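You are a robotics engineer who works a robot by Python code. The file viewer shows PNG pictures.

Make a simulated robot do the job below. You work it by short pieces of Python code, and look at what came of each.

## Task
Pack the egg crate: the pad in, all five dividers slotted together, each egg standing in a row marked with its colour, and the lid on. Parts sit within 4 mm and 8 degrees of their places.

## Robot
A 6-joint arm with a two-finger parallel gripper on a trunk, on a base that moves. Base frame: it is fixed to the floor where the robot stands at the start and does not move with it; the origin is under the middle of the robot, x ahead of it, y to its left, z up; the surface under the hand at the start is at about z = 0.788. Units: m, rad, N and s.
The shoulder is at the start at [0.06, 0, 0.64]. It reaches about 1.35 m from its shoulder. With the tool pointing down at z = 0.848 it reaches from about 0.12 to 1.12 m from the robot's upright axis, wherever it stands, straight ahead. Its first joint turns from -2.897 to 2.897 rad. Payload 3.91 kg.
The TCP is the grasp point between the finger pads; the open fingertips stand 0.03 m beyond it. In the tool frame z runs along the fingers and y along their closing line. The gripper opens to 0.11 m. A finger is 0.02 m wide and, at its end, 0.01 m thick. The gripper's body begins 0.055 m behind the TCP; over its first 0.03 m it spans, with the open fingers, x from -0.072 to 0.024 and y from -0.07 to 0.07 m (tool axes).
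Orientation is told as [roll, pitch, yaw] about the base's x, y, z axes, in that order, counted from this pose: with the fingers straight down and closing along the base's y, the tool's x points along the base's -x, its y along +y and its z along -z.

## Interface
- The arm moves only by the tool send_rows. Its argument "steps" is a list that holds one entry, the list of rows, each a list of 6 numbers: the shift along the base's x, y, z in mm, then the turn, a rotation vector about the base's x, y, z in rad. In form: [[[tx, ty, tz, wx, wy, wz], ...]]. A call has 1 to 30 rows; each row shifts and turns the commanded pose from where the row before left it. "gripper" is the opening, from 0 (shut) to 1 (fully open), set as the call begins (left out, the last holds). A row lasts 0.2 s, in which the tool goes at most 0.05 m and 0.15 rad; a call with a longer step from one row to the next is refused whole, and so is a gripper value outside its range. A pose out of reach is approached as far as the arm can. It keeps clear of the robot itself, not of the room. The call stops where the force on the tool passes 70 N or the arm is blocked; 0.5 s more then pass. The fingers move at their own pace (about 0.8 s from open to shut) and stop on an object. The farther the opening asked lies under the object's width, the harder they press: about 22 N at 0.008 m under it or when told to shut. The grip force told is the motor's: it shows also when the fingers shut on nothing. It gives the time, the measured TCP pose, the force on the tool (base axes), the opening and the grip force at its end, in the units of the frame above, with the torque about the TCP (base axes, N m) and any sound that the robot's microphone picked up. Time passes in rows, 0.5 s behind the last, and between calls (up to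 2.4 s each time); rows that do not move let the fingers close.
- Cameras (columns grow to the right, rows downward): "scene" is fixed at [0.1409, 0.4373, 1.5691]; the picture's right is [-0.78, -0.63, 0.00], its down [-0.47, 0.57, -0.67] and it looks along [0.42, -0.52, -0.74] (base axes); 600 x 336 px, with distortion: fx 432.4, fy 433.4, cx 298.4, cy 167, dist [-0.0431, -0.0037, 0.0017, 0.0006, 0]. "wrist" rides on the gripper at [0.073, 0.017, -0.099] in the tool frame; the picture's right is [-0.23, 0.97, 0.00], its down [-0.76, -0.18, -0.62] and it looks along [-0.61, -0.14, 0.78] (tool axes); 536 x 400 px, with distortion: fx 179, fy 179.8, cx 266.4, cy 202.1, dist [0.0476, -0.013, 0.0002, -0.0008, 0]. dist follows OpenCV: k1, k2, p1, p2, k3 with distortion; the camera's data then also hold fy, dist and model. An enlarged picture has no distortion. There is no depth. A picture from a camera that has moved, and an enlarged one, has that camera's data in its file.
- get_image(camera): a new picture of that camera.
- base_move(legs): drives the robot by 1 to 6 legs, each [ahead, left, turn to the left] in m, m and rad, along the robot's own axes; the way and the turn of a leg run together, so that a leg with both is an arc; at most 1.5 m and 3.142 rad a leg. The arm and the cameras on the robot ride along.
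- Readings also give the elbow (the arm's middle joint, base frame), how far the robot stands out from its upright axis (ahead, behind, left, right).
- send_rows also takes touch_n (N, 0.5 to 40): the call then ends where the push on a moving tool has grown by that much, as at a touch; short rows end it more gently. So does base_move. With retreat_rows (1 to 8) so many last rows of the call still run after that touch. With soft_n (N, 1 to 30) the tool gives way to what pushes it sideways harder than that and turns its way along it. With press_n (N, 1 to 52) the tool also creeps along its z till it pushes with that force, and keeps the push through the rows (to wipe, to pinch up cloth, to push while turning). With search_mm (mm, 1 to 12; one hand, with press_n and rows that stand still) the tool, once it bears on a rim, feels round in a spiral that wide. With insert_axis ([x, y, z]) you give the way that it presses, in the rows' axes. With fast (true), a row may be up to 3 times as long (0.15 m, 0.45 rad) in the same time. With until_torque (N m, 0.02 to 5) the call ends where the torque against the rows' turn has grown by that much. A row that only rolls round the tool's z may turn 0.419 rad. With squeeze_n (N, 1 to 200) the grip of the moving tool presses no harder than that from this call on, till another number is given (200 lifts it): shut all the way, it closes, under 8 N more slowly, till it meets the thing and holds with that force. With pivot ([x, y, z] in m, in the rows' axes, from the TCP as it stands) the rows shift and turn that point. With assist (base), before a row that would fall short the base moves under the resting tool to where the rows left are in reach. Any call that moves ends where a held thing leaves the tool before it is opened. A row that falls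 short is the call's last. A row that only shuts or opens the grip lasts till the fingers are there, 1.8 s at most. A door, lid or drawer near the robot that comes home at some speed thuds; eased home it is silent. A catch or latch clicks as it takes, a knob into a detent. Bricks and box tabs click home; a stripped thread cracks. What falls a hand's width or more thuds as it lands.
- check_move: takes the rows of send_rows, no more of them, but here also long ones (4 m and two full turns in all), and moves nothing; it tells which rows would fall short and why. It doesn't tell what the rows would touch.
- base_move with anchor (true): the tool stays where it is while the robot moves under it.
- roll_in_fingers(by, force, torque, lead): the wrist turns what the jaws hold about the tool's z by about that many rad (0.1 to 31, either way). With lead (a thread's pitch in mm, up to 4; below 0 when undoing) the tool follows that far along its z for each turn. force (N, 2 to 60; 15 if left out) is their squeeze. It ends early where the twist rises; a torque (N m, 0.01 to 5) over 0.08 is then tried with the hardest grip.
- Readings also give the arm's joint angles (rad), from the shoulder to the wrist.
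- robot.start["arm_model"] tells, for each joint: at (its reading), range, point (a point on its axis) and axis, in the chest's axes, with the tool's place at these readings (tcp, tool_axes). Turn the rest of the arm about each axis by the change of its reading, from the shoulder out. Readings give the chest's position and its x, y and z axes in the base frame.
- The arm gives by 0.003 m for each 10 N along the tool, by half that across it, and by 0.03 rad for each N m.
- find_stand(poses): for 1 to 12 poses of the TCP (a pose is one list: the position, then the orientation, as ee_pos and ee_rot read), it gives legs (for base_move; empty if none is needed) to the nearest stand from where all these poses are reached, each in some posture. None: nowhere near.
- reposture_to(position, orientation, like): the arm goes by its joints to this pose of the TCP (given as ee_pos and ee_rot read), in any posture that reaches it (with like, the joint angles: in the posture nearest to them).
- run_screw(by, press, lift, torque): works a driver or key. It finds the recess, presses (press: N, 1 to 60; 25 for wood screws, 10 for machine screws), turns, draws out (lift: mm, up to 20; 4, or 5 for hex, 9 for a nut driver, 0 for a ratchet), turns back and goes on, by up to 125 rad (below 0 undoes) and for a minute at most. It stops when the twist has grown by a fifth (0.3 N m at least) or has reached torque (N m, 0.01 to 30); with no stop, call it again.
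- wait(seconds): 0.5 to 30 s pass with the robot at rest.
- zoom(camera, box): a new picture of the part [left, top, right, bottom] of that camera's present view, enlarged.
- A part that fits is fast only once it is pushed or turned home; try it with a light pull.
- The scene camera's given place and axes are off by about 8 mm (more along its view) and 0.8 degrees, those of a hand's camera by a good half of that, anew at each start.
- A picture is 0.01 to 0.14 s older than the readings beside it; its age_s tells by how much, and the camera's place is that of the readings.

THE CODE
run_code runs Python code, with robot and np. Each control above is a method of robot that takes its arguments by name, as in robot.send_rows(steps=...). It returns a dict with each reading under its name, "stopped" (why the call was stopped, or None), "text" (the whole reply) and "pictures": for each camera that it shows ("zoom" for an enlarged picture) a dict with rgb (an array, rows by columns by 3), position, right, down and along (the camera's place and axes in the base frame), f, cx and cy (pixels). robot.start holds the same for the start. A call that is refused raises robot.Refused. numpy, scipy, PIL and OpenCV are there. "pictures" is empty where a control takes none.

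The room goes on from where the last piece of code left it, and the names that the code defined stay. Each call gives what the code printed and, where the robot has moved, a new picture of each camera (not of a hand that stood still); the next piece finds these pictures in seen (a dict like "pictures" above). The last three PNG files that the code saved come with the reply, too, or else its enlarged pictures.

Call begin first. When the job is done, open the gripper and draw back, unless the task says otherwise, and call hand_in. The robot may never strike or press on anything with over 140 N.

Request:
begin()

```text
The code runs in /workdir/runs/start0.
t: 0.0
ee_pos: [0.5842, -0.1031, 1.1086]
ee_rot: [0.002, 0.002, -0.001]
contact_force: [-0.7, 0.2, -0.6]
wrist_torque: [-0.02, 0.03, -0.02]
grip_width: 0.11
finger_force: 0.1
joint angles: [0.194, -0.098, 0.0, 1.602, 0.0, 1.634, -0.195]
elbow: [0.0484, 0.0032, 1.2338]
robot x, y, heading: [0.0008, 0.001, -0.001]
stands out: [0.704, 0.305, 0.305, 0.305]
chest position: [0.0614, 0.0006, 0.6402]
chest axes: [[1.0, 0.0, -0.0025], [0.0, 1.0, 0.0003], [0.0025, -0.0003, 1.0]]
at 0 s; pictures: scene, wrist
```

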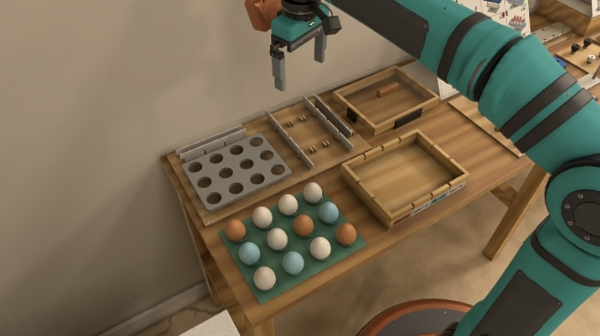

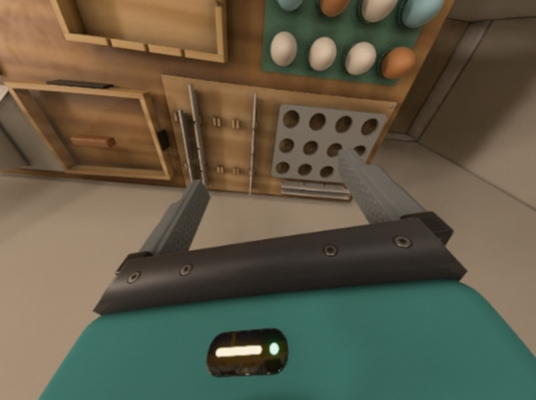

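```python
from PIL import Image
import cv2, json
print({k:(v if k!='pictures' else None) for k,v in robot.start.items()})
def save(p,name):
    Image.fromarray(np.asarray(p['rgb']).astype(np.uint8)).save(name)
for i,b in enumerate([[170,110,310,220],[255,80,375,180],[330,115,480,240]]):
    z=robot.zoom(camera='scene',box=b)
    p=z['pictures']['zoom']
    print({k:v for k,v in p.items() if k!='rgb'}, p['rgb'].shape)
    save(p,f'z{i}.png')
```

```text
{'stopped': None, 'text': 't: 0.0\nee_pos: [0.5842, -0.1031, 1.1086]\nee_rot: [0.002, 0.002, -0.001]\ncontact_force: [-0.7, 0.2, -0.6]\nwrist_torque: [-0.02, 0.03, -0.02]\ngrip_width: 0.11\nfinger_force: 0.1\njoint angles: [0.194, -0.098, 0.0, 1.602, 0.0, 1.634, -0.195]\nelbow: [0.0484, 0.0032, 1.2338]\nrobot x, y, heading: [0.0008, 0.001, -0.001]\nstands out: [0.704, 0.305, 0.305, 0.305]\nchest position: [0.0614, 0.0006, 0.6402]\nchest axes: [[1.0, 0.0, -0.0025], [0.0, 1.0, 0.0003], [0.0025, -0.0003, 1.0]]', 't': 0.0, 'ee_pos': [0.5842, -0.1031, 1.1086], 'ee_rot': [0.002, 0.002, -0.001], 'contact_force': [-0.7, 0.2, -0.6], 'wrist_torque': [-0.02, 0.03, -0.02], 'grip_width': 0.11, 'finger_force': 0.1, 'joint angles': [0.194, -0.098, 0.0, 1.602, 0.0, 1.634, -0.195], 'elbow': [0.0484, 0.0032, 1.2338], 'robot x, y, heading': [0.0008, 0.001, -0.001], 'stands out': [0.704, 0.305, 0.305, 0.305], 'chest position': [0.0614, 0.0006, 0.6402], 'chest axes': [[1.0, 0.0, -0.0025], [0.0, 1.0, 0.0003], [0.0025, -0.0003, 1.0]], 'pictures': None, 'arm_model': {'at': [0.1946, -0.09721, 0.0, 1.60308, 0.00017, 1.6345, -0.19478], 'range': [[-2.86234, 2.86234], [-1.46608, 2.05949], [0.0, 0.0], [0.03491, 2.56563], [-2.86234, 2.86234], [-2.00713, 2.00713], [-3.00197, 3.00197]], 'point': [[-0.0012, 0.0002, -0.1493], [-0.0016, 0.0002, 0.0007], [-0.019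, 0.0036, 0.1776], [-0.0144, 0.0026, 0.5951], [0.1539, -0.0306, 0.6531], [0.5181, -0.1023, 0.6782], [0.5184, -0.1024, 0.6082]], 'axis': [[0.0025, -0.0003, -1.0], [0.1933, 0.9811, 0.0002], [0.0, 0.0, 0.0], [0.1933, 0.9811, 0.0002], [0.9789, -0.1929, 0.0675], [0.1933, 0.9811, 0.0004], [0.0039, -0.0004, -1.0]], 'slides': [False, False, False, False, False, False, False], 'tcp': [0.519, -0.1024, 0.4732], 'tool_axes': [[-1.0, -0.0002, -0.0039], [-0.0002, 1.0, -0.0004], [0.0039, -0.0004, -1.0]]}}
{'position': array([0.1409, 0.4373, 1.5691]), 'right': array([-0.7763, -0.6303,  0.    ]), 'down': array([-0.4663,  0.5743, -0.6729]), 'along': array([ 0.4241, -0.5224, -0.7397]), 'f': 1301.5, 'cx': 476.7, 'cy': 172.3, 'age_s': 0.031} (332, 600, 3)
{'position': array([0.1409, 0.4373, 1.5691]), 'right': array([-0.7763, -0.6303,  0.    ]), 'down': array([-0.4663,  0.5743, -0.6729]), 'along': array([ 0.4241, -0.5224, -0.7397]), 'f': 1433.6, 'cx': 244.6, 'cy': 289.0, 'age_s': 0.031} (332, 600, 3)
{'position': array([0.1409, 0.4373, 1.5691]), 'right': array([-0.7763, -0.6303,  0.    ]), 'down': array([-0.4663,  0.5743, -0.6729]), 'along': array([ 0.4241, -0.5224, -0.7397]), 'f': 1141.5, 'cx': 16.6, 'cy': 138.5, 'age_s': 0.031} (332, 600, 3)
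at 0 s; pictures: z0.png, z1.png, z2.png
```

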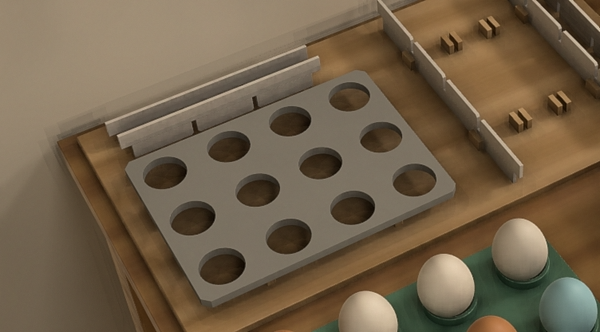

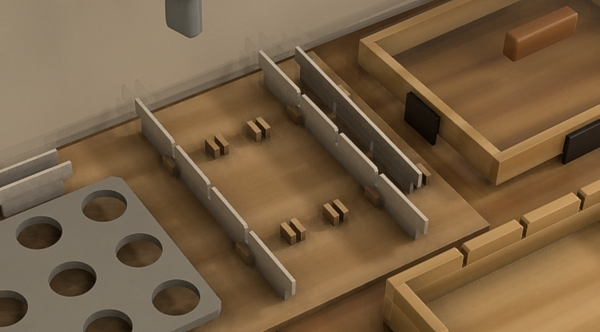

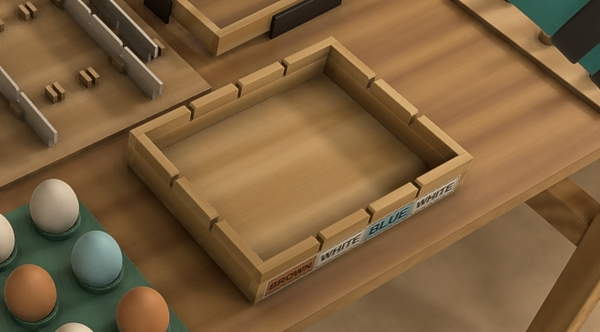

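```python
for i,b in enumerate([[320,50,450,150],[430,0,600,100],[210,170,370,310]]):
    z=robot.zoom(camera='scene',box=b)
    p=z['pictures']['zoom']
    save(p,f'z{i}.png')
```

```text
at 0 s; pictures: z0.png, z1.png, z2.png
```

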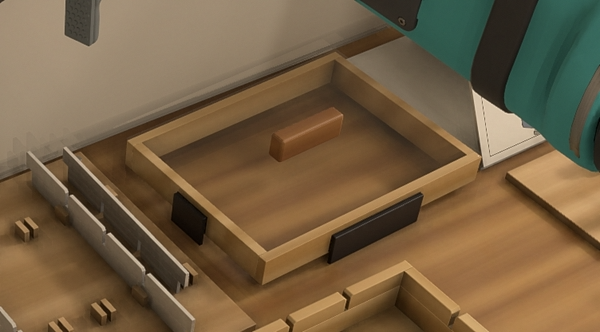

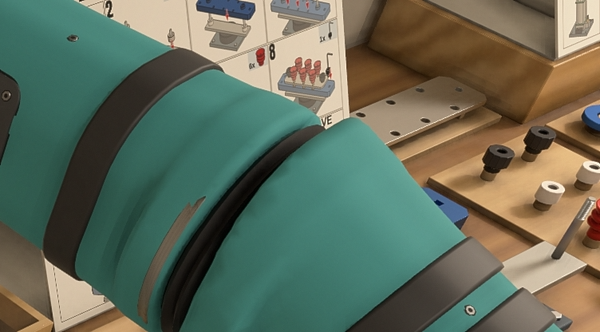

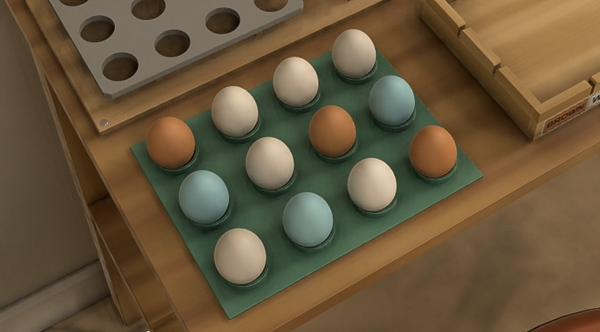

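```python
from scipy.spatial.transform import Rotation as Rot
print({k:{a:b for a,b in v.items() if a!='rgb'} for k,v in robot.start['pictures'].items()})
def camR(p): 
    R=np.array([p['right'],p['down'],p['along']],float).T
    u,s,vt=np.linalg.svd(R); return u@vt
def Kof(p): return np.array([[p['f'],0,p['cx']],[0,p.get('fy',p['f']),p['cy']],[0,0,1.]])
def ray(p,uv):
    uv=np.array(uv,float).reshape(-1,1,2)
    d=np.array(p.get('dist',np.zeros(5)),float)
    n=cv2.undistortPointsIter(uv,Kof(p),d,None,None,(3,50,1e-9)).reshape(-1,2)
    r=np.c_[n,np.ones(len(n))]@camR(p).T
    return r/np.linalg.norm(r,axis=1,keepdims=True)
def bp(p,uv,z):
    r=ray(p,uv); c=np.array(p['position'])
    return c+r*((z-c[2])/r[:,2])[:,None]
def proj(p,X):
    X=np.array(X,float).reshape(-1,3)
    Xc=(X-np.array(p['position']))@camR(p)
    d=np.array(p.get('dist',np.zeros(5)),float)
    uv,_=cv2.projectPoints(Xc,np.zeros(3),np.zeros(3),Kof(p),d)
    return uv.reshape(-1,2)
S0=robot.start['pictures']['scene']
np.set_printoptions(precision=4,suppress=True,linewidth=150)
print('crate',bp(S0,[[341,165],[418,129],[468,174],[391,217]],0.83))
print('lid',bp(S0,[[334,92],[397,66],[440,96],[375,127]],0.83))
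print('pad',bp(S0,[[180,163],[257,132],[293,172],[208,211]],0.81))
print('eggs',bp(S0,[[235,230],[312,192],[346,234],[264,278]],0.81))
print('div',bp(S0,[[266,110],[313,165],[303,95],[354,148],[314,94],[352,133],[176,152],[245,130]],0.83))
def ortho(p,x0,x1,y0,y1,z,res=0.001):
    # top view: up = +x, left = +y
    xs=np.arange(x1,x0,-res); ys=np.arange(y1,y0,-res)
    Y,X=np.meshgrid(ys,xs)
    uv=proj(p,np.c_[X.ravel(),Y.ravel(),np.full(X.size,z)]).reshape(*X.shape,2).astype(np.float32)
    return cv2.remap(np.asarray(p['rgb']).astype(np.uint8),uv[...,0],uv[...,1],cv2.INTER_CUBIC)
Image.fromarray(ortho(S0,0.2,0.9,-0.7,0.35,0.80)).save('o.png')
```

```text
{'scene': {'position': array([0.1409, 0.4373, 1.5691]), 'right': array([-0.7763, -0.6303,  0.    ]), 'down': array([-0.4663,  0.5743, -0.6729]), 'along': array([ 0.4241, -0.5224, -0.7397]), 'f': 432.4, 'cx': 298.4, 'cy': 167.0, 'fy': 433.4, 'dist': array([-0.0431, -0.0037,  0.0017,  0.0006,  0.    ]), 'model': 'radial', 'age_s': 0.031}, 'wrist': {'position': array([ 0.512 , -0.0853,  1.2088]), 'right': array([2.276e-01, 9.738e-01, 9.000e-04]), 'down': array([ 0.7618, -0.1787,  0.6228]), 'along': array([ 0.6065, -0.141 , -0.7824]), 'f': 179.0, 'cx': 266.4, 'cy': 202.1, 'fy': 179.8, 'dist': array([ 0.0476, -0.013 ,  0.0002, -0.0008,  0.    ]), 'model': 'radial', 'age_s': 0.021}}
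crate [[ 0.4919 -0.1519  0.83  ]
 [ 0.4122 -0.3752  0.83  ]
 [ 0.2495 -0.3131  0.83  ]
 [ 0.3251 -0.0973  0.83  ]]
lid [[ 0.6641 -0.3623  0.83  ]
 [ 0.5924 -0.5806  0.83  ]
 [ 0.4294 -0.5324  0.83  ]
 [ 0.5004 -0.3126  0.83  ]]
pad [[ 0.8053  0.0703  0.81  ]
 [ 0.7349 -0.1259  0.81  ]
 [ 0.576  -0.0785  0.81  ]
 [ 0.6476  0.1255  0.81  ]]
eggs [[ 0.5671  0.1235  0.81  ]
 [ 0.5044 -0.0591  0.81  ]
 [ 0.3806 -0.0152  0.81  ]
 [ 0.4458  0.1671  0.81  ]]
div [[ 0.7583 -0.1879  0.83  ]
 [ 0.5423 -0.1109  0.83  ]
 [ 0.7219 -0.2982  0.83  ]
 [ 0.4996 -0.217   0.83  ]
 [ 0.7013 -0.3206  0.83  ]
 [ 0.533  -0.2575  0.83  ]
 [ 0.8231  0.0625  0.83  ]
 [ 0.7476 -0.0974  0.83  ]]
at 0 s; pictures: o.png
```

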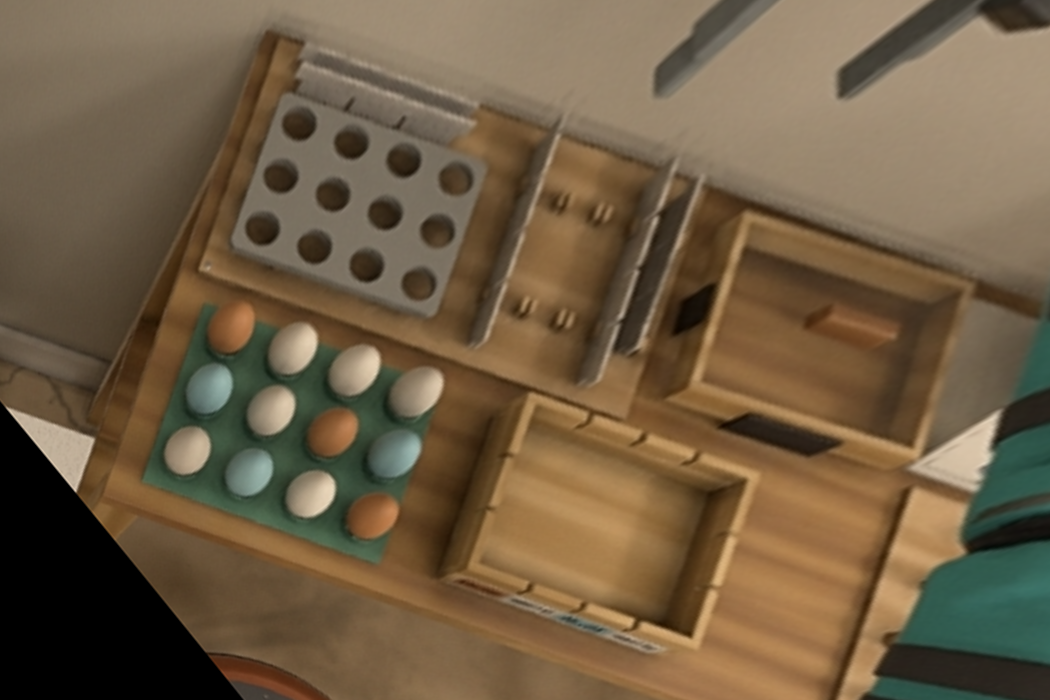

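```python
R0=np.diag([-1.,1,-1])
def Rof(rpy): return Rot.from_euler('xyz',rpy).as_matrix()@R0
def rpyof(R): return Rot.from_matrix(R@R0.T).as_euler('xyz')
def Rz(a): return Rot.from_rotvec([0,0,a]).as_matrix()
ST={'r':robot.start}
def upd(r):
    if 'ee_pos' in r: ST['r']=r
    return r
def P(): return np.array(ST['r']['ee_pos'],float)
def RR(): return Rof(ST['r']['ee_rot'])
def show(r=None):
    r=r or ST['r']
    print('t',r['t'],'pos',r['ee_pos'],'rot',r['ee_rot'],'F',r['contact_force'],'T',r['wrist_torque'],'w',r['grip_width'],'ff',r['finger_force'],'stop',r['stopped'])
    ex=[k for k in r if k not in robot.start]
    for k in ex: print('   ',k,r[k])
def mkrows(dp,dw,step=0.03,rstep=0.12,nmin=1):
    n=int(max(nmin,np.ceil(np.linalg.norm(dp)/step),np.ceil(np.linalg.norm(dw)/rstep)))
    return [list(map(float,np.r_[np.array(dp)*1000/n,np.array(dw)/n])) for _ in range(n)]
def send(rows,**kw):
    r=None
    for i in range(0,len(rows),30):
        r=upd(robot.send_rows(steps=[rows[i:i+30]],**kw))
        if r['stopped']: 
            print('STOP',r['stopped']); break
    return r
def goto(p=None,R=None,step=0.03,rstep=0.12,**kw):
    dp=np.zeros(3) if p is None else np.array(p,float)-P()
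    dw=np.zeros(3) if R is None else Rot.from_matrix(R@RR().T).as_rotvec()
    return send(mkrows(dp,dw,step,rstep),**kw)
def rel(dp,dw=(0,0,0),step=0.03,rstep=0.12,**kw):
    return send(mkrows(np.array(dp,float),np.array(dw,float),step,rstep),**kw)
TH=np.radians(-18)
r=goto([0.40,-0.15,1.08],Rof([0,0,TH]))
show(); print(r['text']); print(r['pictures'].keys())
```

```text
t 2.8 pos [0.4002, -0.1507, 1.0825] rot [-0.001, 0.001, -0.313] F [-0.2, -0.3, 0.8] T [-0.02, 0.0, 0.02] w 0.11 ff 0.0 stop None
    joints allow a turn about the tool's z of [2.967, -2.793]
t: 2.8
ee_pos: [0.4002, -0.1507, 1.0825]
ee_rot: [-0.001, 0.001, -0.313]
contact_force: [-0.2, -0.3, 0.8]
wrist_torque: [-0.02, 0.0, 0.02]
grip_width: 0.11
finger_force: 0.0
joint angles: [0.419, -0.372, 0.0, 1.883, 0.0, 1.63, -0.105]
elbow: [-0.0982, 0.0694, 1.2094]
joints allow a turn about the tool's z of: [2.967, -2.793]
robot x, y, heading: [0.0008, 0.001, -0.001]
stands out: [0.522, 0.305, 0.305, 0.305]
chest position: [0.0612, -0.0006, 0.6396]
chest axes: [[1.0, 0.0, -0.0011], [0.0, 1.0, 0.0001], [0.0011, -0.0001, 1.0]]
dict_keys([])
at 3 s; pictures: scene, wrist
```

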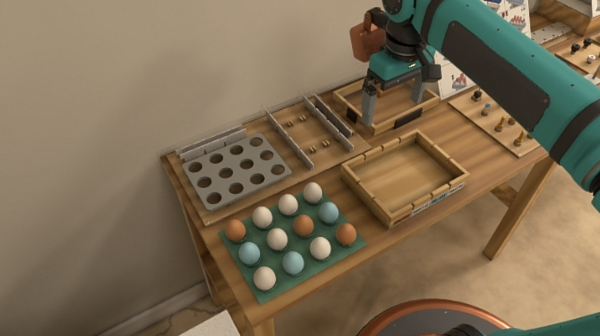

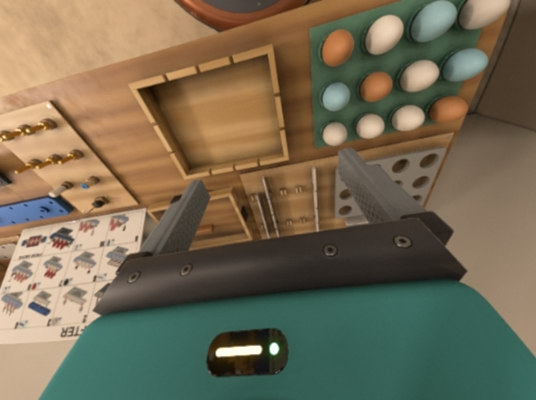

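```python
import time
def zoom(cam,box):
    return robot.zoom(camera=cam,box=[int(round(b)) for b in box])['pictures']['zoom']
t0=time.time()
p=zoom('scene',[320,0,480,135]); save(p,'z0.png')
p=zoom('wrist',[120,35,300,185]); save(p,'z1.png'); print({k:v for k,v in p.items() if k!='rgb'},p['rgb'].shape)
p=zoom('wrist',[240,150,360,240]); save(p,'z2.png')
print(time.time()-t0)
r=upd(robot.wait(seconds=0.5)); show()
print({k:v for k,v in seen['wrist'].items() if k!='rgb'})
```

```text
{'position': array([ 0.3357, -0.1114,  1.1808]), 'right': array([ 0.5169,  0.8561, -0.0013]), 'down': array([ 0.6703, -0.4037,  0.6226]), 'along': array([ 0.5325, -0.3228, -0.7824]), 'f': 488.9, 'cx': 416.7, 'cy': 440.9, 'age_s': 0.038} (396, 536, 3)
2.821242094039917
t 3.3 pos [0.4004, -0.1506, 1.0824] rot [-0.001, 0.003, -0.313] F [0.6, 0.2, 0.8] T [0.0, -0.04, -0.02] w 0.11 ff 0.0 stop None
    mean force [-0.25, 0.38, 0.09]
{'position': array([ 0.3357, -0.1114,  1.1808]), 'right': array([ 0.5169,  0.8561, -0.0013]), 'down': array([ 0.6703, -0.4037,  0.6226]), 'along': array([ 0.5325, -0.3228, -0.7824]), 'f': 179.0, 'cx': 266.4, 'cy': 202.1, 'fy': 179.8, 'dist': array([ 0.0476, -0.013 ,  0.0002, -0.0008,  0.    ]), 'model': 'radial', 'age_s': 0.038}
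at 3 s; pictures: scene, wrist, z0.png, z1.png, z2.png
```

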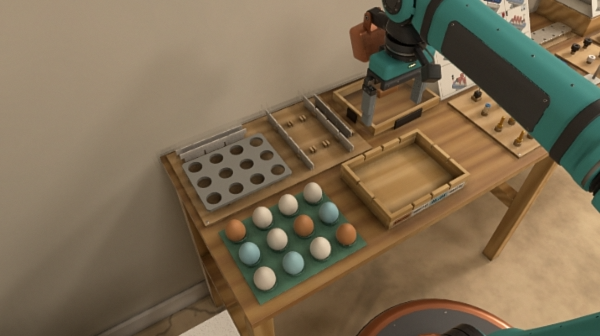

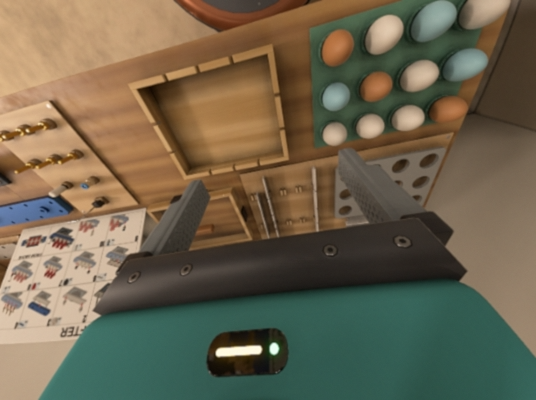

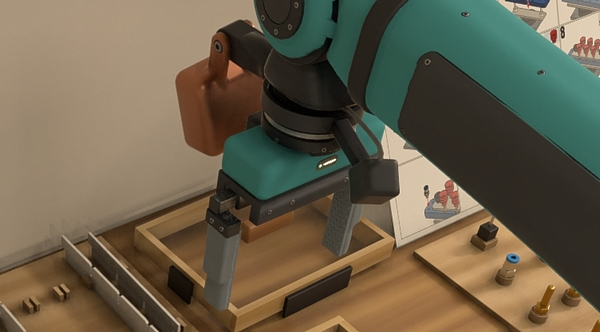

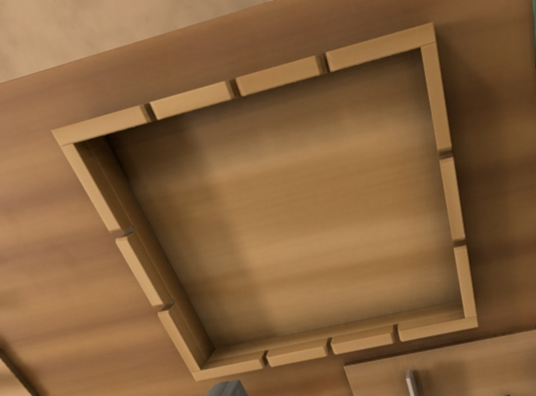

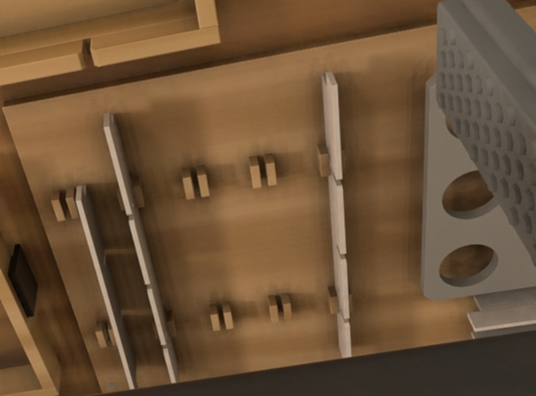

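```python
import pickle
TC=np.array([0.073,0.017,-0.099])
def T2B(uvz):
    a=np.array(uvz,float); return a@Rz(TH).T
def B2T(x):
    return np.array(x,float)@Rz(TH)
VIEWS={}
def snap(name,box=None,pts=None,k=4,cam='wrist',margin=6):
    base=robot.get_image(camera=cam)['pictures'][cam]
    H,W=base['rgb'].shape[:2]
    if pts is not None:
        uv=proj(base,pts); box=[uv[:,0].min()-margin,uv[:,1].min()-margin,uv[:,0].max()+margin,uv[:,1].max()+margin]
    box=[max(0,box[0]),max(0,box[1]),min(W,box[2]),min(H,box[3])]
    tw,th=W/k,H/k
    nx=max(1,int(np.ceil((box[2]-box[0]-tw*0.1)/(tw*0.9)))); ny=max(1,int(np.ceil((box[3]-box[1]-th*0.1)/(th*0.9))))
    xs=np.linspace(box[0],box[2]-tw,nx) if nx>1 else [(box[0]+box[2]-tw)/2]
    ys=np.linspace(box[1],box[3]-th,ny) if ny>1 else [(box[1]+box[3]-th)/2]
    tiles=[]
    for y in ys:
        for x in xs:
            x_=np.clip(x,0,W-tw); y_=np.clip(y,0,H-th)
            tiles.append(zoom(cam,[x_,y_,x_+tw,y_+th]))
    f=float(np.median([t['f'] for t in tiles]))
    lo=np.min([[-t['cx']/t['f'],-t['cy']/t['f']] for t in tiles],0)
    hi=np.max([[(t['rgb'].shape[1]-t['cx'])/t['f'],(t['rgb'].shape[0]-t['cy'])/t['f']] for t in tiles],0)
    Wn,Hn=np.ceil((hi-lo)*f).astype(int); cx,cy=-lo*f
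    acc=np.zeros((Hn,Wn,3),np.float32); wt=np.zeros((Hn,Wn),np.float32)
    for t in tiles:
        s=f/t['f']; M=np.array([[s,0,cx-s*t['cx']],[0,s,cy-s*t['cy']]])
        h,w=t['rgb'].shape[:2]
        m=np.minimum.outer(np.minimum(np.arange(h),np.arange(h)[::-1]),np.minimum(np.arange(w),np.arange(w)[::-1])).astype(np.float32)
        m=np.clip(m-1,0,30)
        im=cv2.warpAffine(np.asarray(t['rgb']).astype(np.float32),M,(int(Wn),int(Hn)),flags=cv2.INTER_CUBIC)
        mm=cv2.warpAffine(m,M,(int(Wn),int(Hn)))
        acc+=im*mm[...,None]; wt+=mm
    rgb=np.clip(acc/np.maximum(wt,1e-6)[...,None],0,255).astype(np.uint8)
    v=dict(rgb=rgb,f=f,cx=cx,cy=cy,position=np.array(tiles[0]['position']),right=tiles[0]['right'],down=tiles[0]['down'],along=tiles[0]['along'],cam=cam,base=base,ee=(P(),RR()))
    VIEWS[name]=v
    return v
def orthoT(p,u0,u1,v0,v1,z,res=0.0004,grid=0.02):
    us=u1-res*np.arange(int((u1-u0)/res)); vs=v1-res*np.arange(int((v1-v0)/res))
    V,U=np.meshgrid(vs,us)
    X=T2B(np.c_[U.ravel(),V.ravel(),np.full(U.size,z)])
    if 'dist' in p: uv=proj(p,X)
    else:
        Xc=(X-np.array(p['position']))@camR(p); uv=Xc[:,:2]/Xc[:,2:]*p['f']+[p['cx'],p['cy']]
    uv=uv.reshape(*U.shape,2).astype(np.float32)
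    im=cv2.remap(np.asarray(p['rgb']).astype(np.uint8),uv[...,0],uv[...,1],cv2.INTER_CUBIC)
    if grid:
        for u in np.arange(np.ceil(u0/grid)*grid,u1,grid):
            y=int(round((u1-u)/res)); cv2.line(im,(0,y),(8,y),(255,255,0),1); cv2.putText(im,f'{u*1000:.0f}',(10,y+4),0,0.35,(255,255,0),1)
        for v in np.arange(np.ceil(v0/grid)*grid,v1,grid):
            x=int(round((v1-v)/res)); cv2.line(im,(x,0),(x,8),(255,255,0),1); cv2.putText(im,f'{v*1000:.0f}',(x-12,20),0,0.35,(255,255,0),1)
    return im
def savei(im,name): Image.fromarray(im).save(name)
def boxT(u0,u1,v0,v1,z0=0.78,z1=0.84):
    return T2B([[u,v,z] for u in (u0,u1) for v in (v0,v1) for z in (z0,z1)])
for n,pts,z in [('crate',[[341,165],[418,129],[468,174],[391,217]],0.83),('lid',[[334,92],[397,66],[440,96],[375,127]],0.83),('pad',[[180,163],[257,132],[293,172],[208,211]],0.81),('eggs',[[235,230],[312,192],[346,234],[264,278]],0.81),('div',[[266,110],[313,165],[303,95],[354,148],[314,94],[352,133],[176,152],[245,130]],0.83),('tableedge',[[161,156],[250,123],[250,328],[520,170]],0.78)]:
    print(n,B2T(bp(S0,pts,z)))
goto(T2B([0.42,-0.11,0.97]),Rof([0,0,TH])); upd(robot.wait(seconds=0.5)); show()
v=snap('c1',pts=boxT(0.32,0.54,-0.25,0.03)); print(v['rgb'].shape); save(v,'z0.png')
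```

```text
crate [[ 0.5147  0.0076  0.83  ]
 [ 0.5079 -0.2294  0.83  ]
 [ 0.3341 -0.2207  0.83  ]
 [ 0.3393  0.0079  0.83  ]]
lid [[ 0.7435 -0.1394  0.83  ]
 [ 0.7428 -0.3691  0.83  ]
 [ 0.5729 -0.3737  0.83  ]
 [ 0.5725 -0.1427  0.83  ]]
pad [[0.7441 0.3157 0.81  ]
 [0.7378 0.1074 0.81  ]
 [0.5721 0.1033 0.81  ]
 [0.5771 0.3195 0.81  ]]
eggs [[0.5012 0.2927 0.81  ]
 [0.498  0.0997 0.81  ]
 [0.3667 0.1032 0.81  ]
 [0.3723 0.2967 0.81  ]]
div [[ 0.7792  0.0556  0.83  ]
 [ 0.55    0.0621  0.83  ]
 [ 0.7788 -0.0606  0.83  ]
 [ 0.5422 -0.052   0.83  ]
 [ 0.7661 -0.0882  0.83  ]
 [ 0.5865 -0.0802  0.83  ]
 [ 0.7635  0.3137  0.83  ]
 [ 0.7412  0.1384  0.83  ]]
tableedge [[ 0.8228  0.3415  0.78  ]
 [ 0.8087  0.092   0.78  ]
 [ 0.3128  0.363   0.78  ]
 [ 0.2948 -0.3868  0.78  ]]
t 5.3 pos [0.3648, -0.234, 0.9683] rot [-0.001, -0.005, -0.315] F [-0.7, -0.3, -0.4] T [-0.02, 0.02, -0.03] w 0.11 ff 0.1 stop None
    mean force [-0.25, -0.18, -0.15]
(897, 1267, 3)
at 5 s; pictures: scene, wrist, z0.png
```

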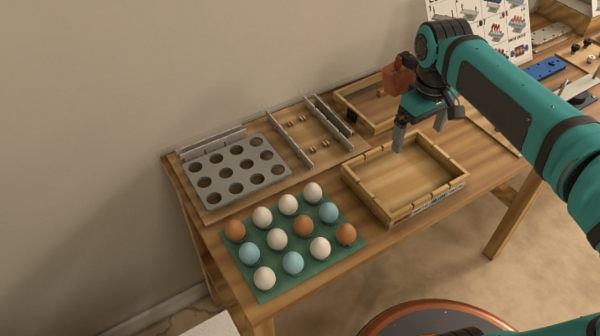

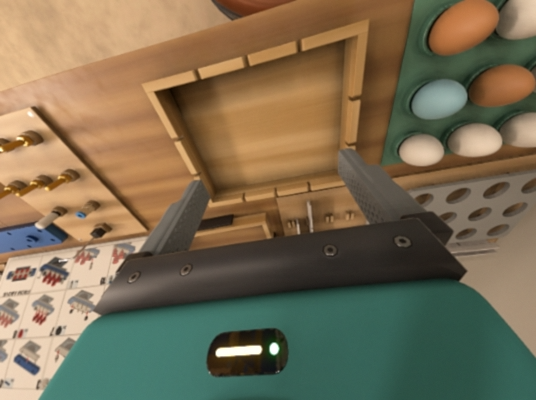

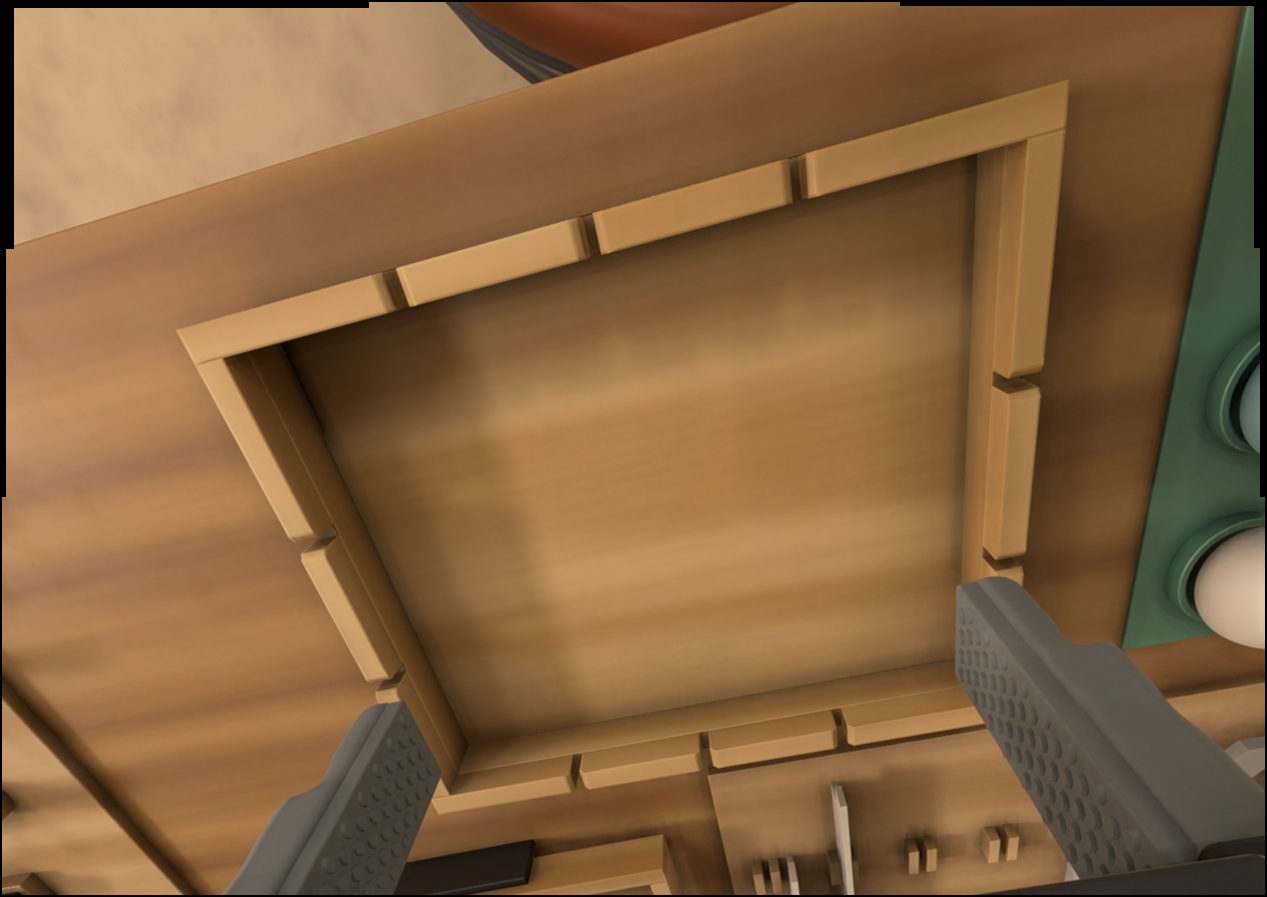

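```python
def view(name,uvz,yaw=0,pts=None,box=None,k=4,pitch=0,roll=0):
    R=Rz(TH+np.radians(yaw))@Rof([np.radians(roll),np.radians(pitch),0])
    goto(T2B(uvz),R); upd(robot.wait(seconds=0.7))
    v=snap(name,pts=pts,box=box,k=k); 
    print(name,B2T(P()),ST['r']['ee_rot'],v['rgb'].shape, ST['r']['contact_force'])
    return v
save(view('d1',[0.64,0.0,0.98],0,pts=boxT(0.53,0.79,-0.12,0.09)),'z0.png')
save(view('p1',[0.64,0.21,0.98],0,pts=boxT(0.55,0.79,0.08,0.34)),'z1.png')
save(view('e1',[0.48,0.19,0.99],0,pts=boxT(0.33,0.53,0.06,0.33)),'z2.png')
```

```text
d1 [ 0.6394 -0.0031  0.9808] [-0.001, -0.005, -0.315] (907, 926, 3) [0.1, 0.5, 0.4]
p1 [0.64   0.2123 0.9802] [0.003, 0.004, -0.315] (921, 1080, 3) [0.2, 0.1, 0.4]
e1 [0.4799 0.1906 0.9906] [0.003, 0.004, -0.315] (735, 1293, 3) [-0.6, 0.6, -0.3]
at 14 s; pictures: scene, wrist, z0.png, z1.png, z2.png
```

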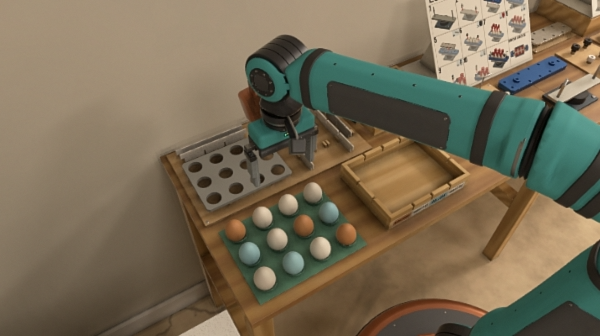

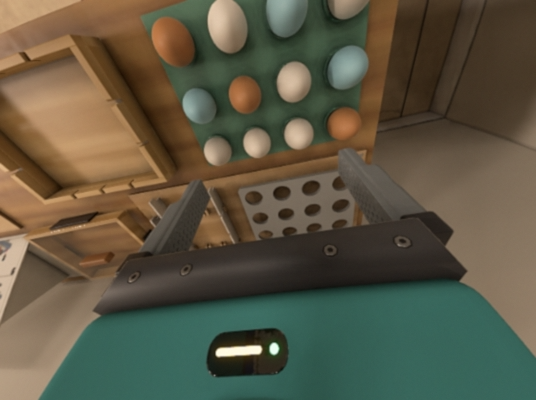

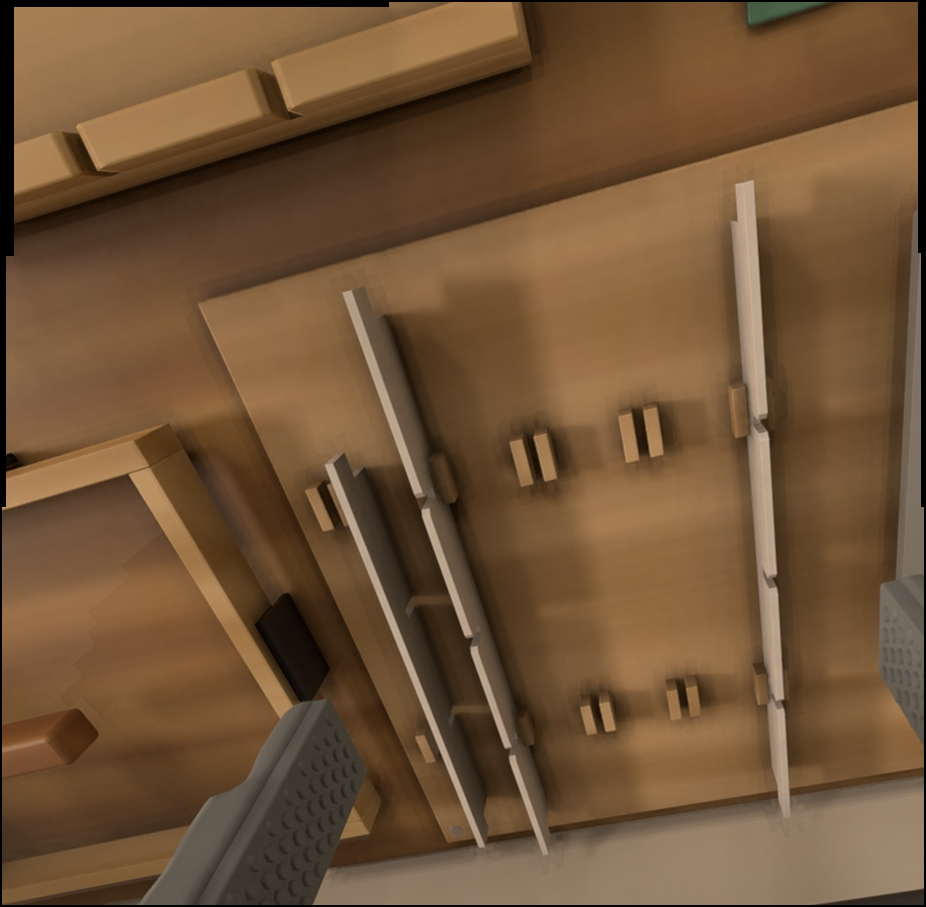

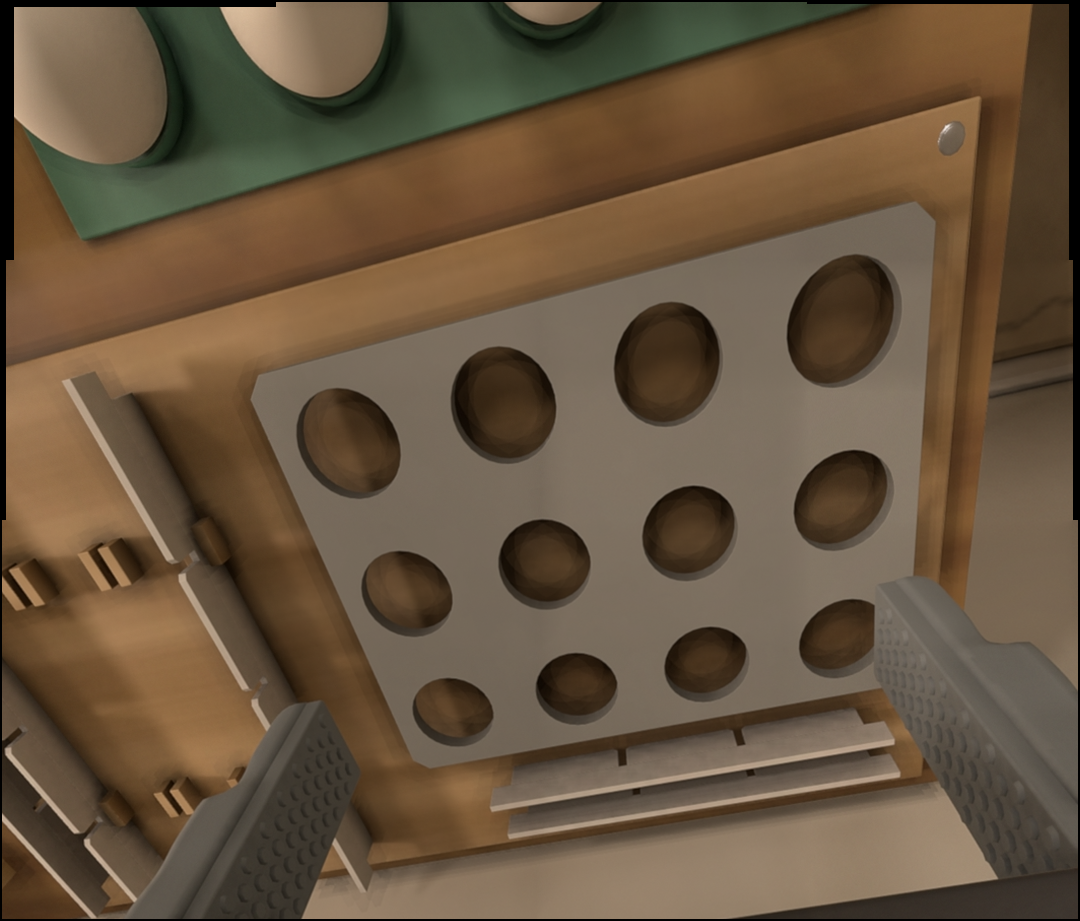

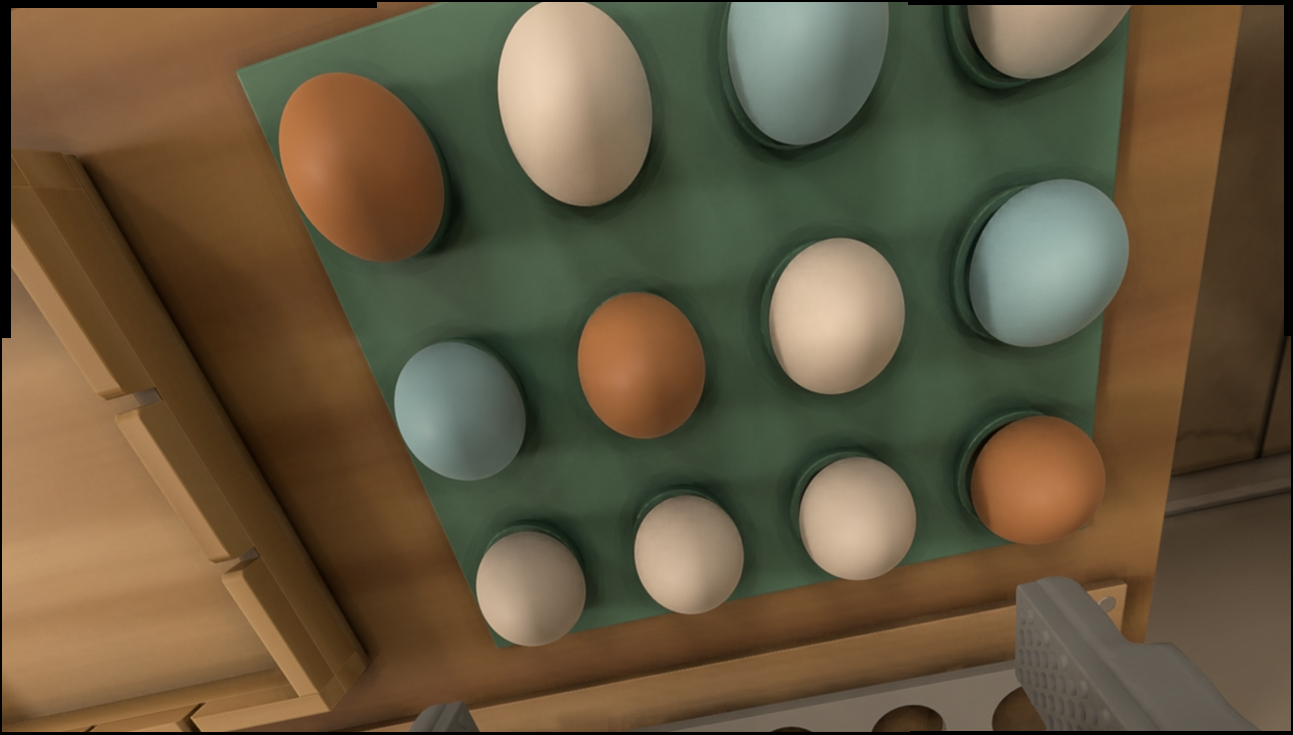

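```python
padbox=boxT(0.55,0.79,0.08,0.34)
save(view('p2',[0.65,0.17,0.97],90,pts=boxT(0.55,0.79,0.04,0.34)),'z0.png')
save(view('d2',[0.65,-0.06,0.97],90,pts=boxT(0.53,0.79,-0.12,0.12)),'z1.png')
save(view('p3',[0.64,0.24,0.97],-90,pts=boxT(0.55,0.79,0.04,0.34)),'z2.png')
```

```text
p2 [0.6504 0.1682 0.9686] [-0.002, -0.003, 1.258] (965, 1186, 3) [0.2, -0.6, 0.3]
d2 [ 0.6483 -0.0594  0.9683] [-0.001, -0.003, 1.258] (847, 1023, 3) [-0.1, -0.3, 0.7]
p3 [0.6447 0.0913 0.9724] [0.001, 0.0, 2.818] (906, 1285, 3) [-0.4, 0.3, -0.1]
at 25 s; pictures: scene, wrist, z0.png, z1.png, z2.png
```

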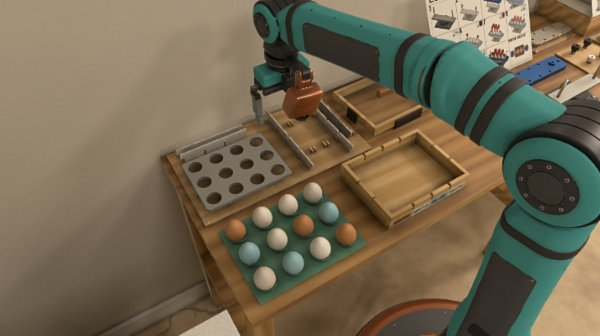

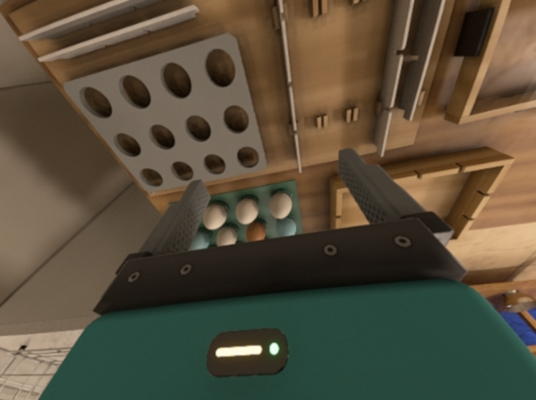

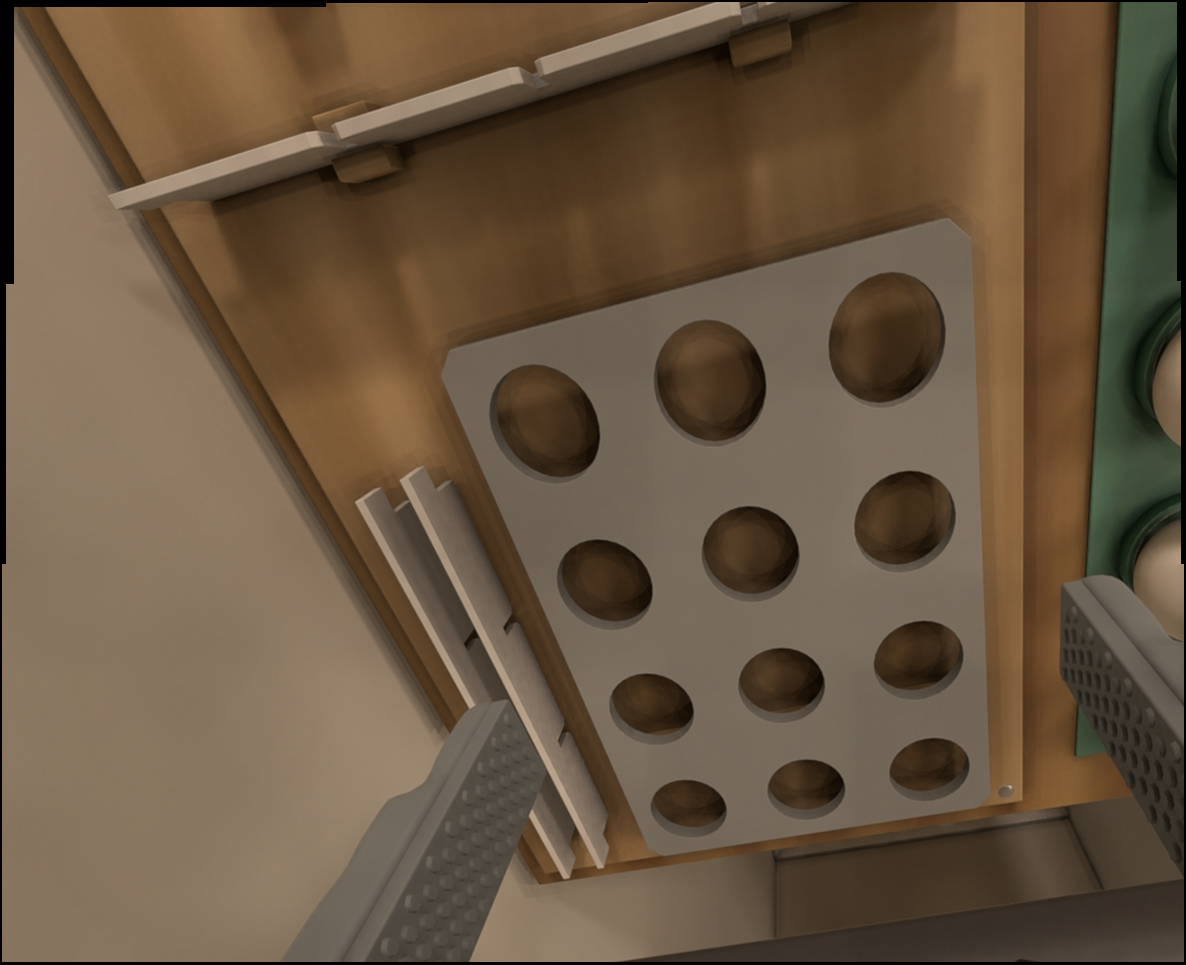

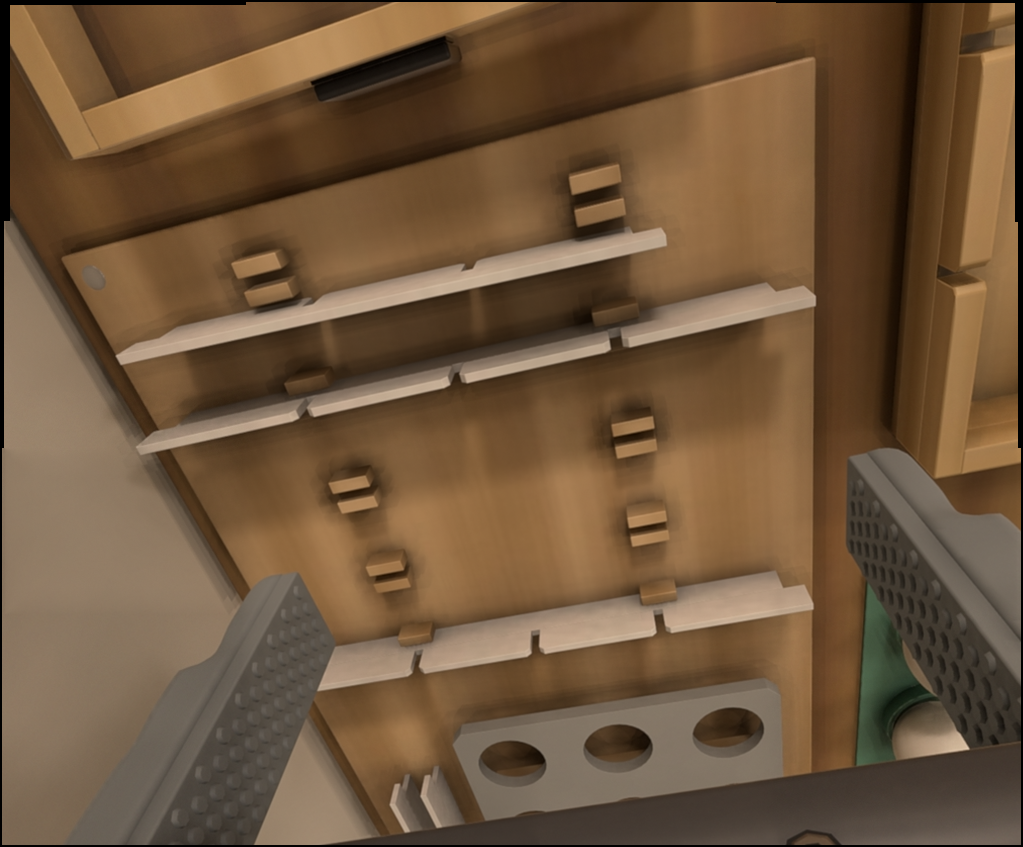

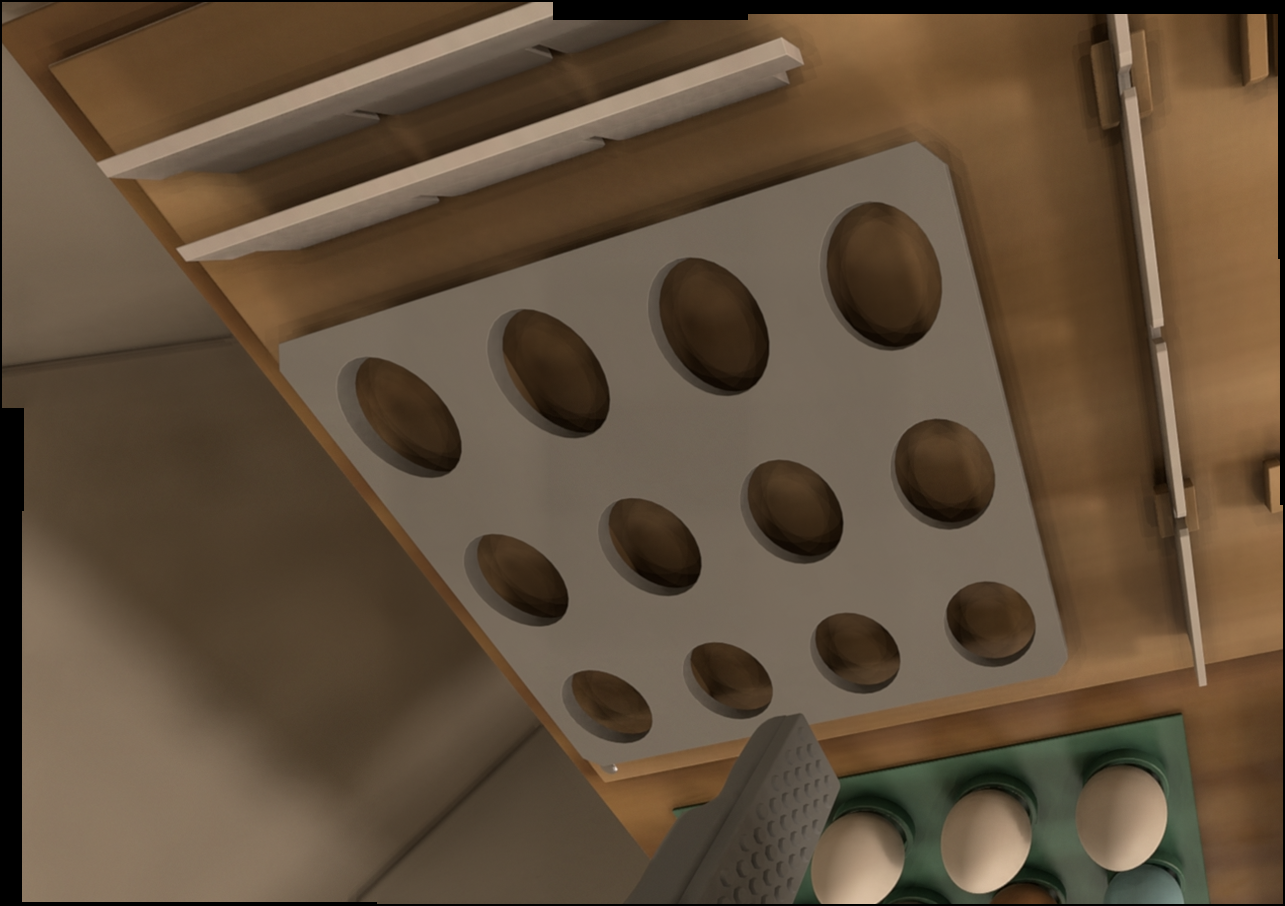

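```python
print(ST['r']['text'])
def yawT(): 
    return np.degrees((ST['r']['ee_rot'][2]-TH+np.pi)%(2*np.pi)-np.pi)
def RT(yaw=0,pitch=0,roll=0): return Rz(TH+np.radians(yaw))@Rof([np.radians(roll),np.radians(pitch),0])
def send(rows,**kw):
    r=None
    for i in range(0,len(rows),30):
        r=upd(robot.send_rows(steps=[rows[i:i+30]],**kw))
        ex=[k for k in r if k not in robot.start and k not in ("joints allow a turn about the tool's z of",'mean force')]
        for k in ex: print('   >>',k,r[k])
        if r['stopped']: 
            print('STOP',r['stopped']); break
    return r
def view(name,uvz,yaw=0,pts=None,box=None,k=4,pitch=0,roll=0):
    y0=yawT()
    if abs(yaw-y0)>120:
        goto(None,RT((yaw+y0)/2))
    goto(T2B(uvz),RT(yaw,pitch,roll)); upd(robot.wait(seconds=0.7))
    v=snap(name,pts=pts,box=box,k=k); 
    print(name,B2T(P()),ST['r']['ee_rot'],v['rgb'].shape, ST['r']['contact_force'])
    return v
print(yawT())
goto(T2B([0.62,0.12,1.0]),RT(90)); goto(None,RT(0)); show()
save(view('p4',[0.64,0.24,0.97],-90,pts=boxT(0.55,0.79,0.04,0.34)),'z0.png')
save(view('d3',[0.65,0.02,0.96],-90,pts=boxT(0.53,0.79,-0.14,0.09)),'z1.png')
save(view('l1',[0.65,-0.22,0.98],-90,pts=boxT(0.55,0.77,-0.39,-0.12)),'z2.png')
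```

```text
t: 24.9
ee_pos: [0.6414, -0.1124, 0.9724]
ee_rot: [0.001, 0.0, 2.818]
contact_force: [-0.4, 0.3, -0.1]
mean force: [0.02, -0.1, 0.29]
wrist_torque: [0.0, 0.0, 0.02]
grip_width: 0.11
finger_force: 0.1
joint angles: [0.19, -0.005, 0.0, 1.759, -0.002, 1.386, -3.009]
elbow: [0.1029, -0.0052, 1.2333]
robot x, y, heading: [0.0008, 0.001, -0.001]
stands out: [0.733, 0.305, 0.305, 0.305]
chest position: [0.0611, 0.0004, 0.6401]
chest axes: [[1.0, 0.0, -0.003], [0.0, 1.0, 0.0004], [0.003, -0.0004, 1.0]]
179.45950666786595
t 31.8 pos [0.6282, -0.0773, 0.9989] rot [-0.002, 0.008, -0.316] F [-0.6, 0.4, -0.6] T [-0.01, -0.04, -0.01] w 0.11 ff 0.1 stop None
    joints allow a turn about the tool's z of [2.793, -3.142]
p4 [0.6391 0.2389 0.9694] [-0.003, -0.001, -1.882] (983, 1157, 3) [0.0, 0.0, 0.4]
d3 [0.6483 0.0227 0.9635] [0.0, 0.002, -1.889] (914, 1113, 3) [-1.1, -0.3, 0.1]
l1 [ 0.6495 -0.2208  0.977 ] [0.005, 0.004, -1.879] (944, 991, 3) [-0.4, 0.3, -0.2]
at 42 s; pictures: scene, wrist, z0.png, z1.png, z2.png
```

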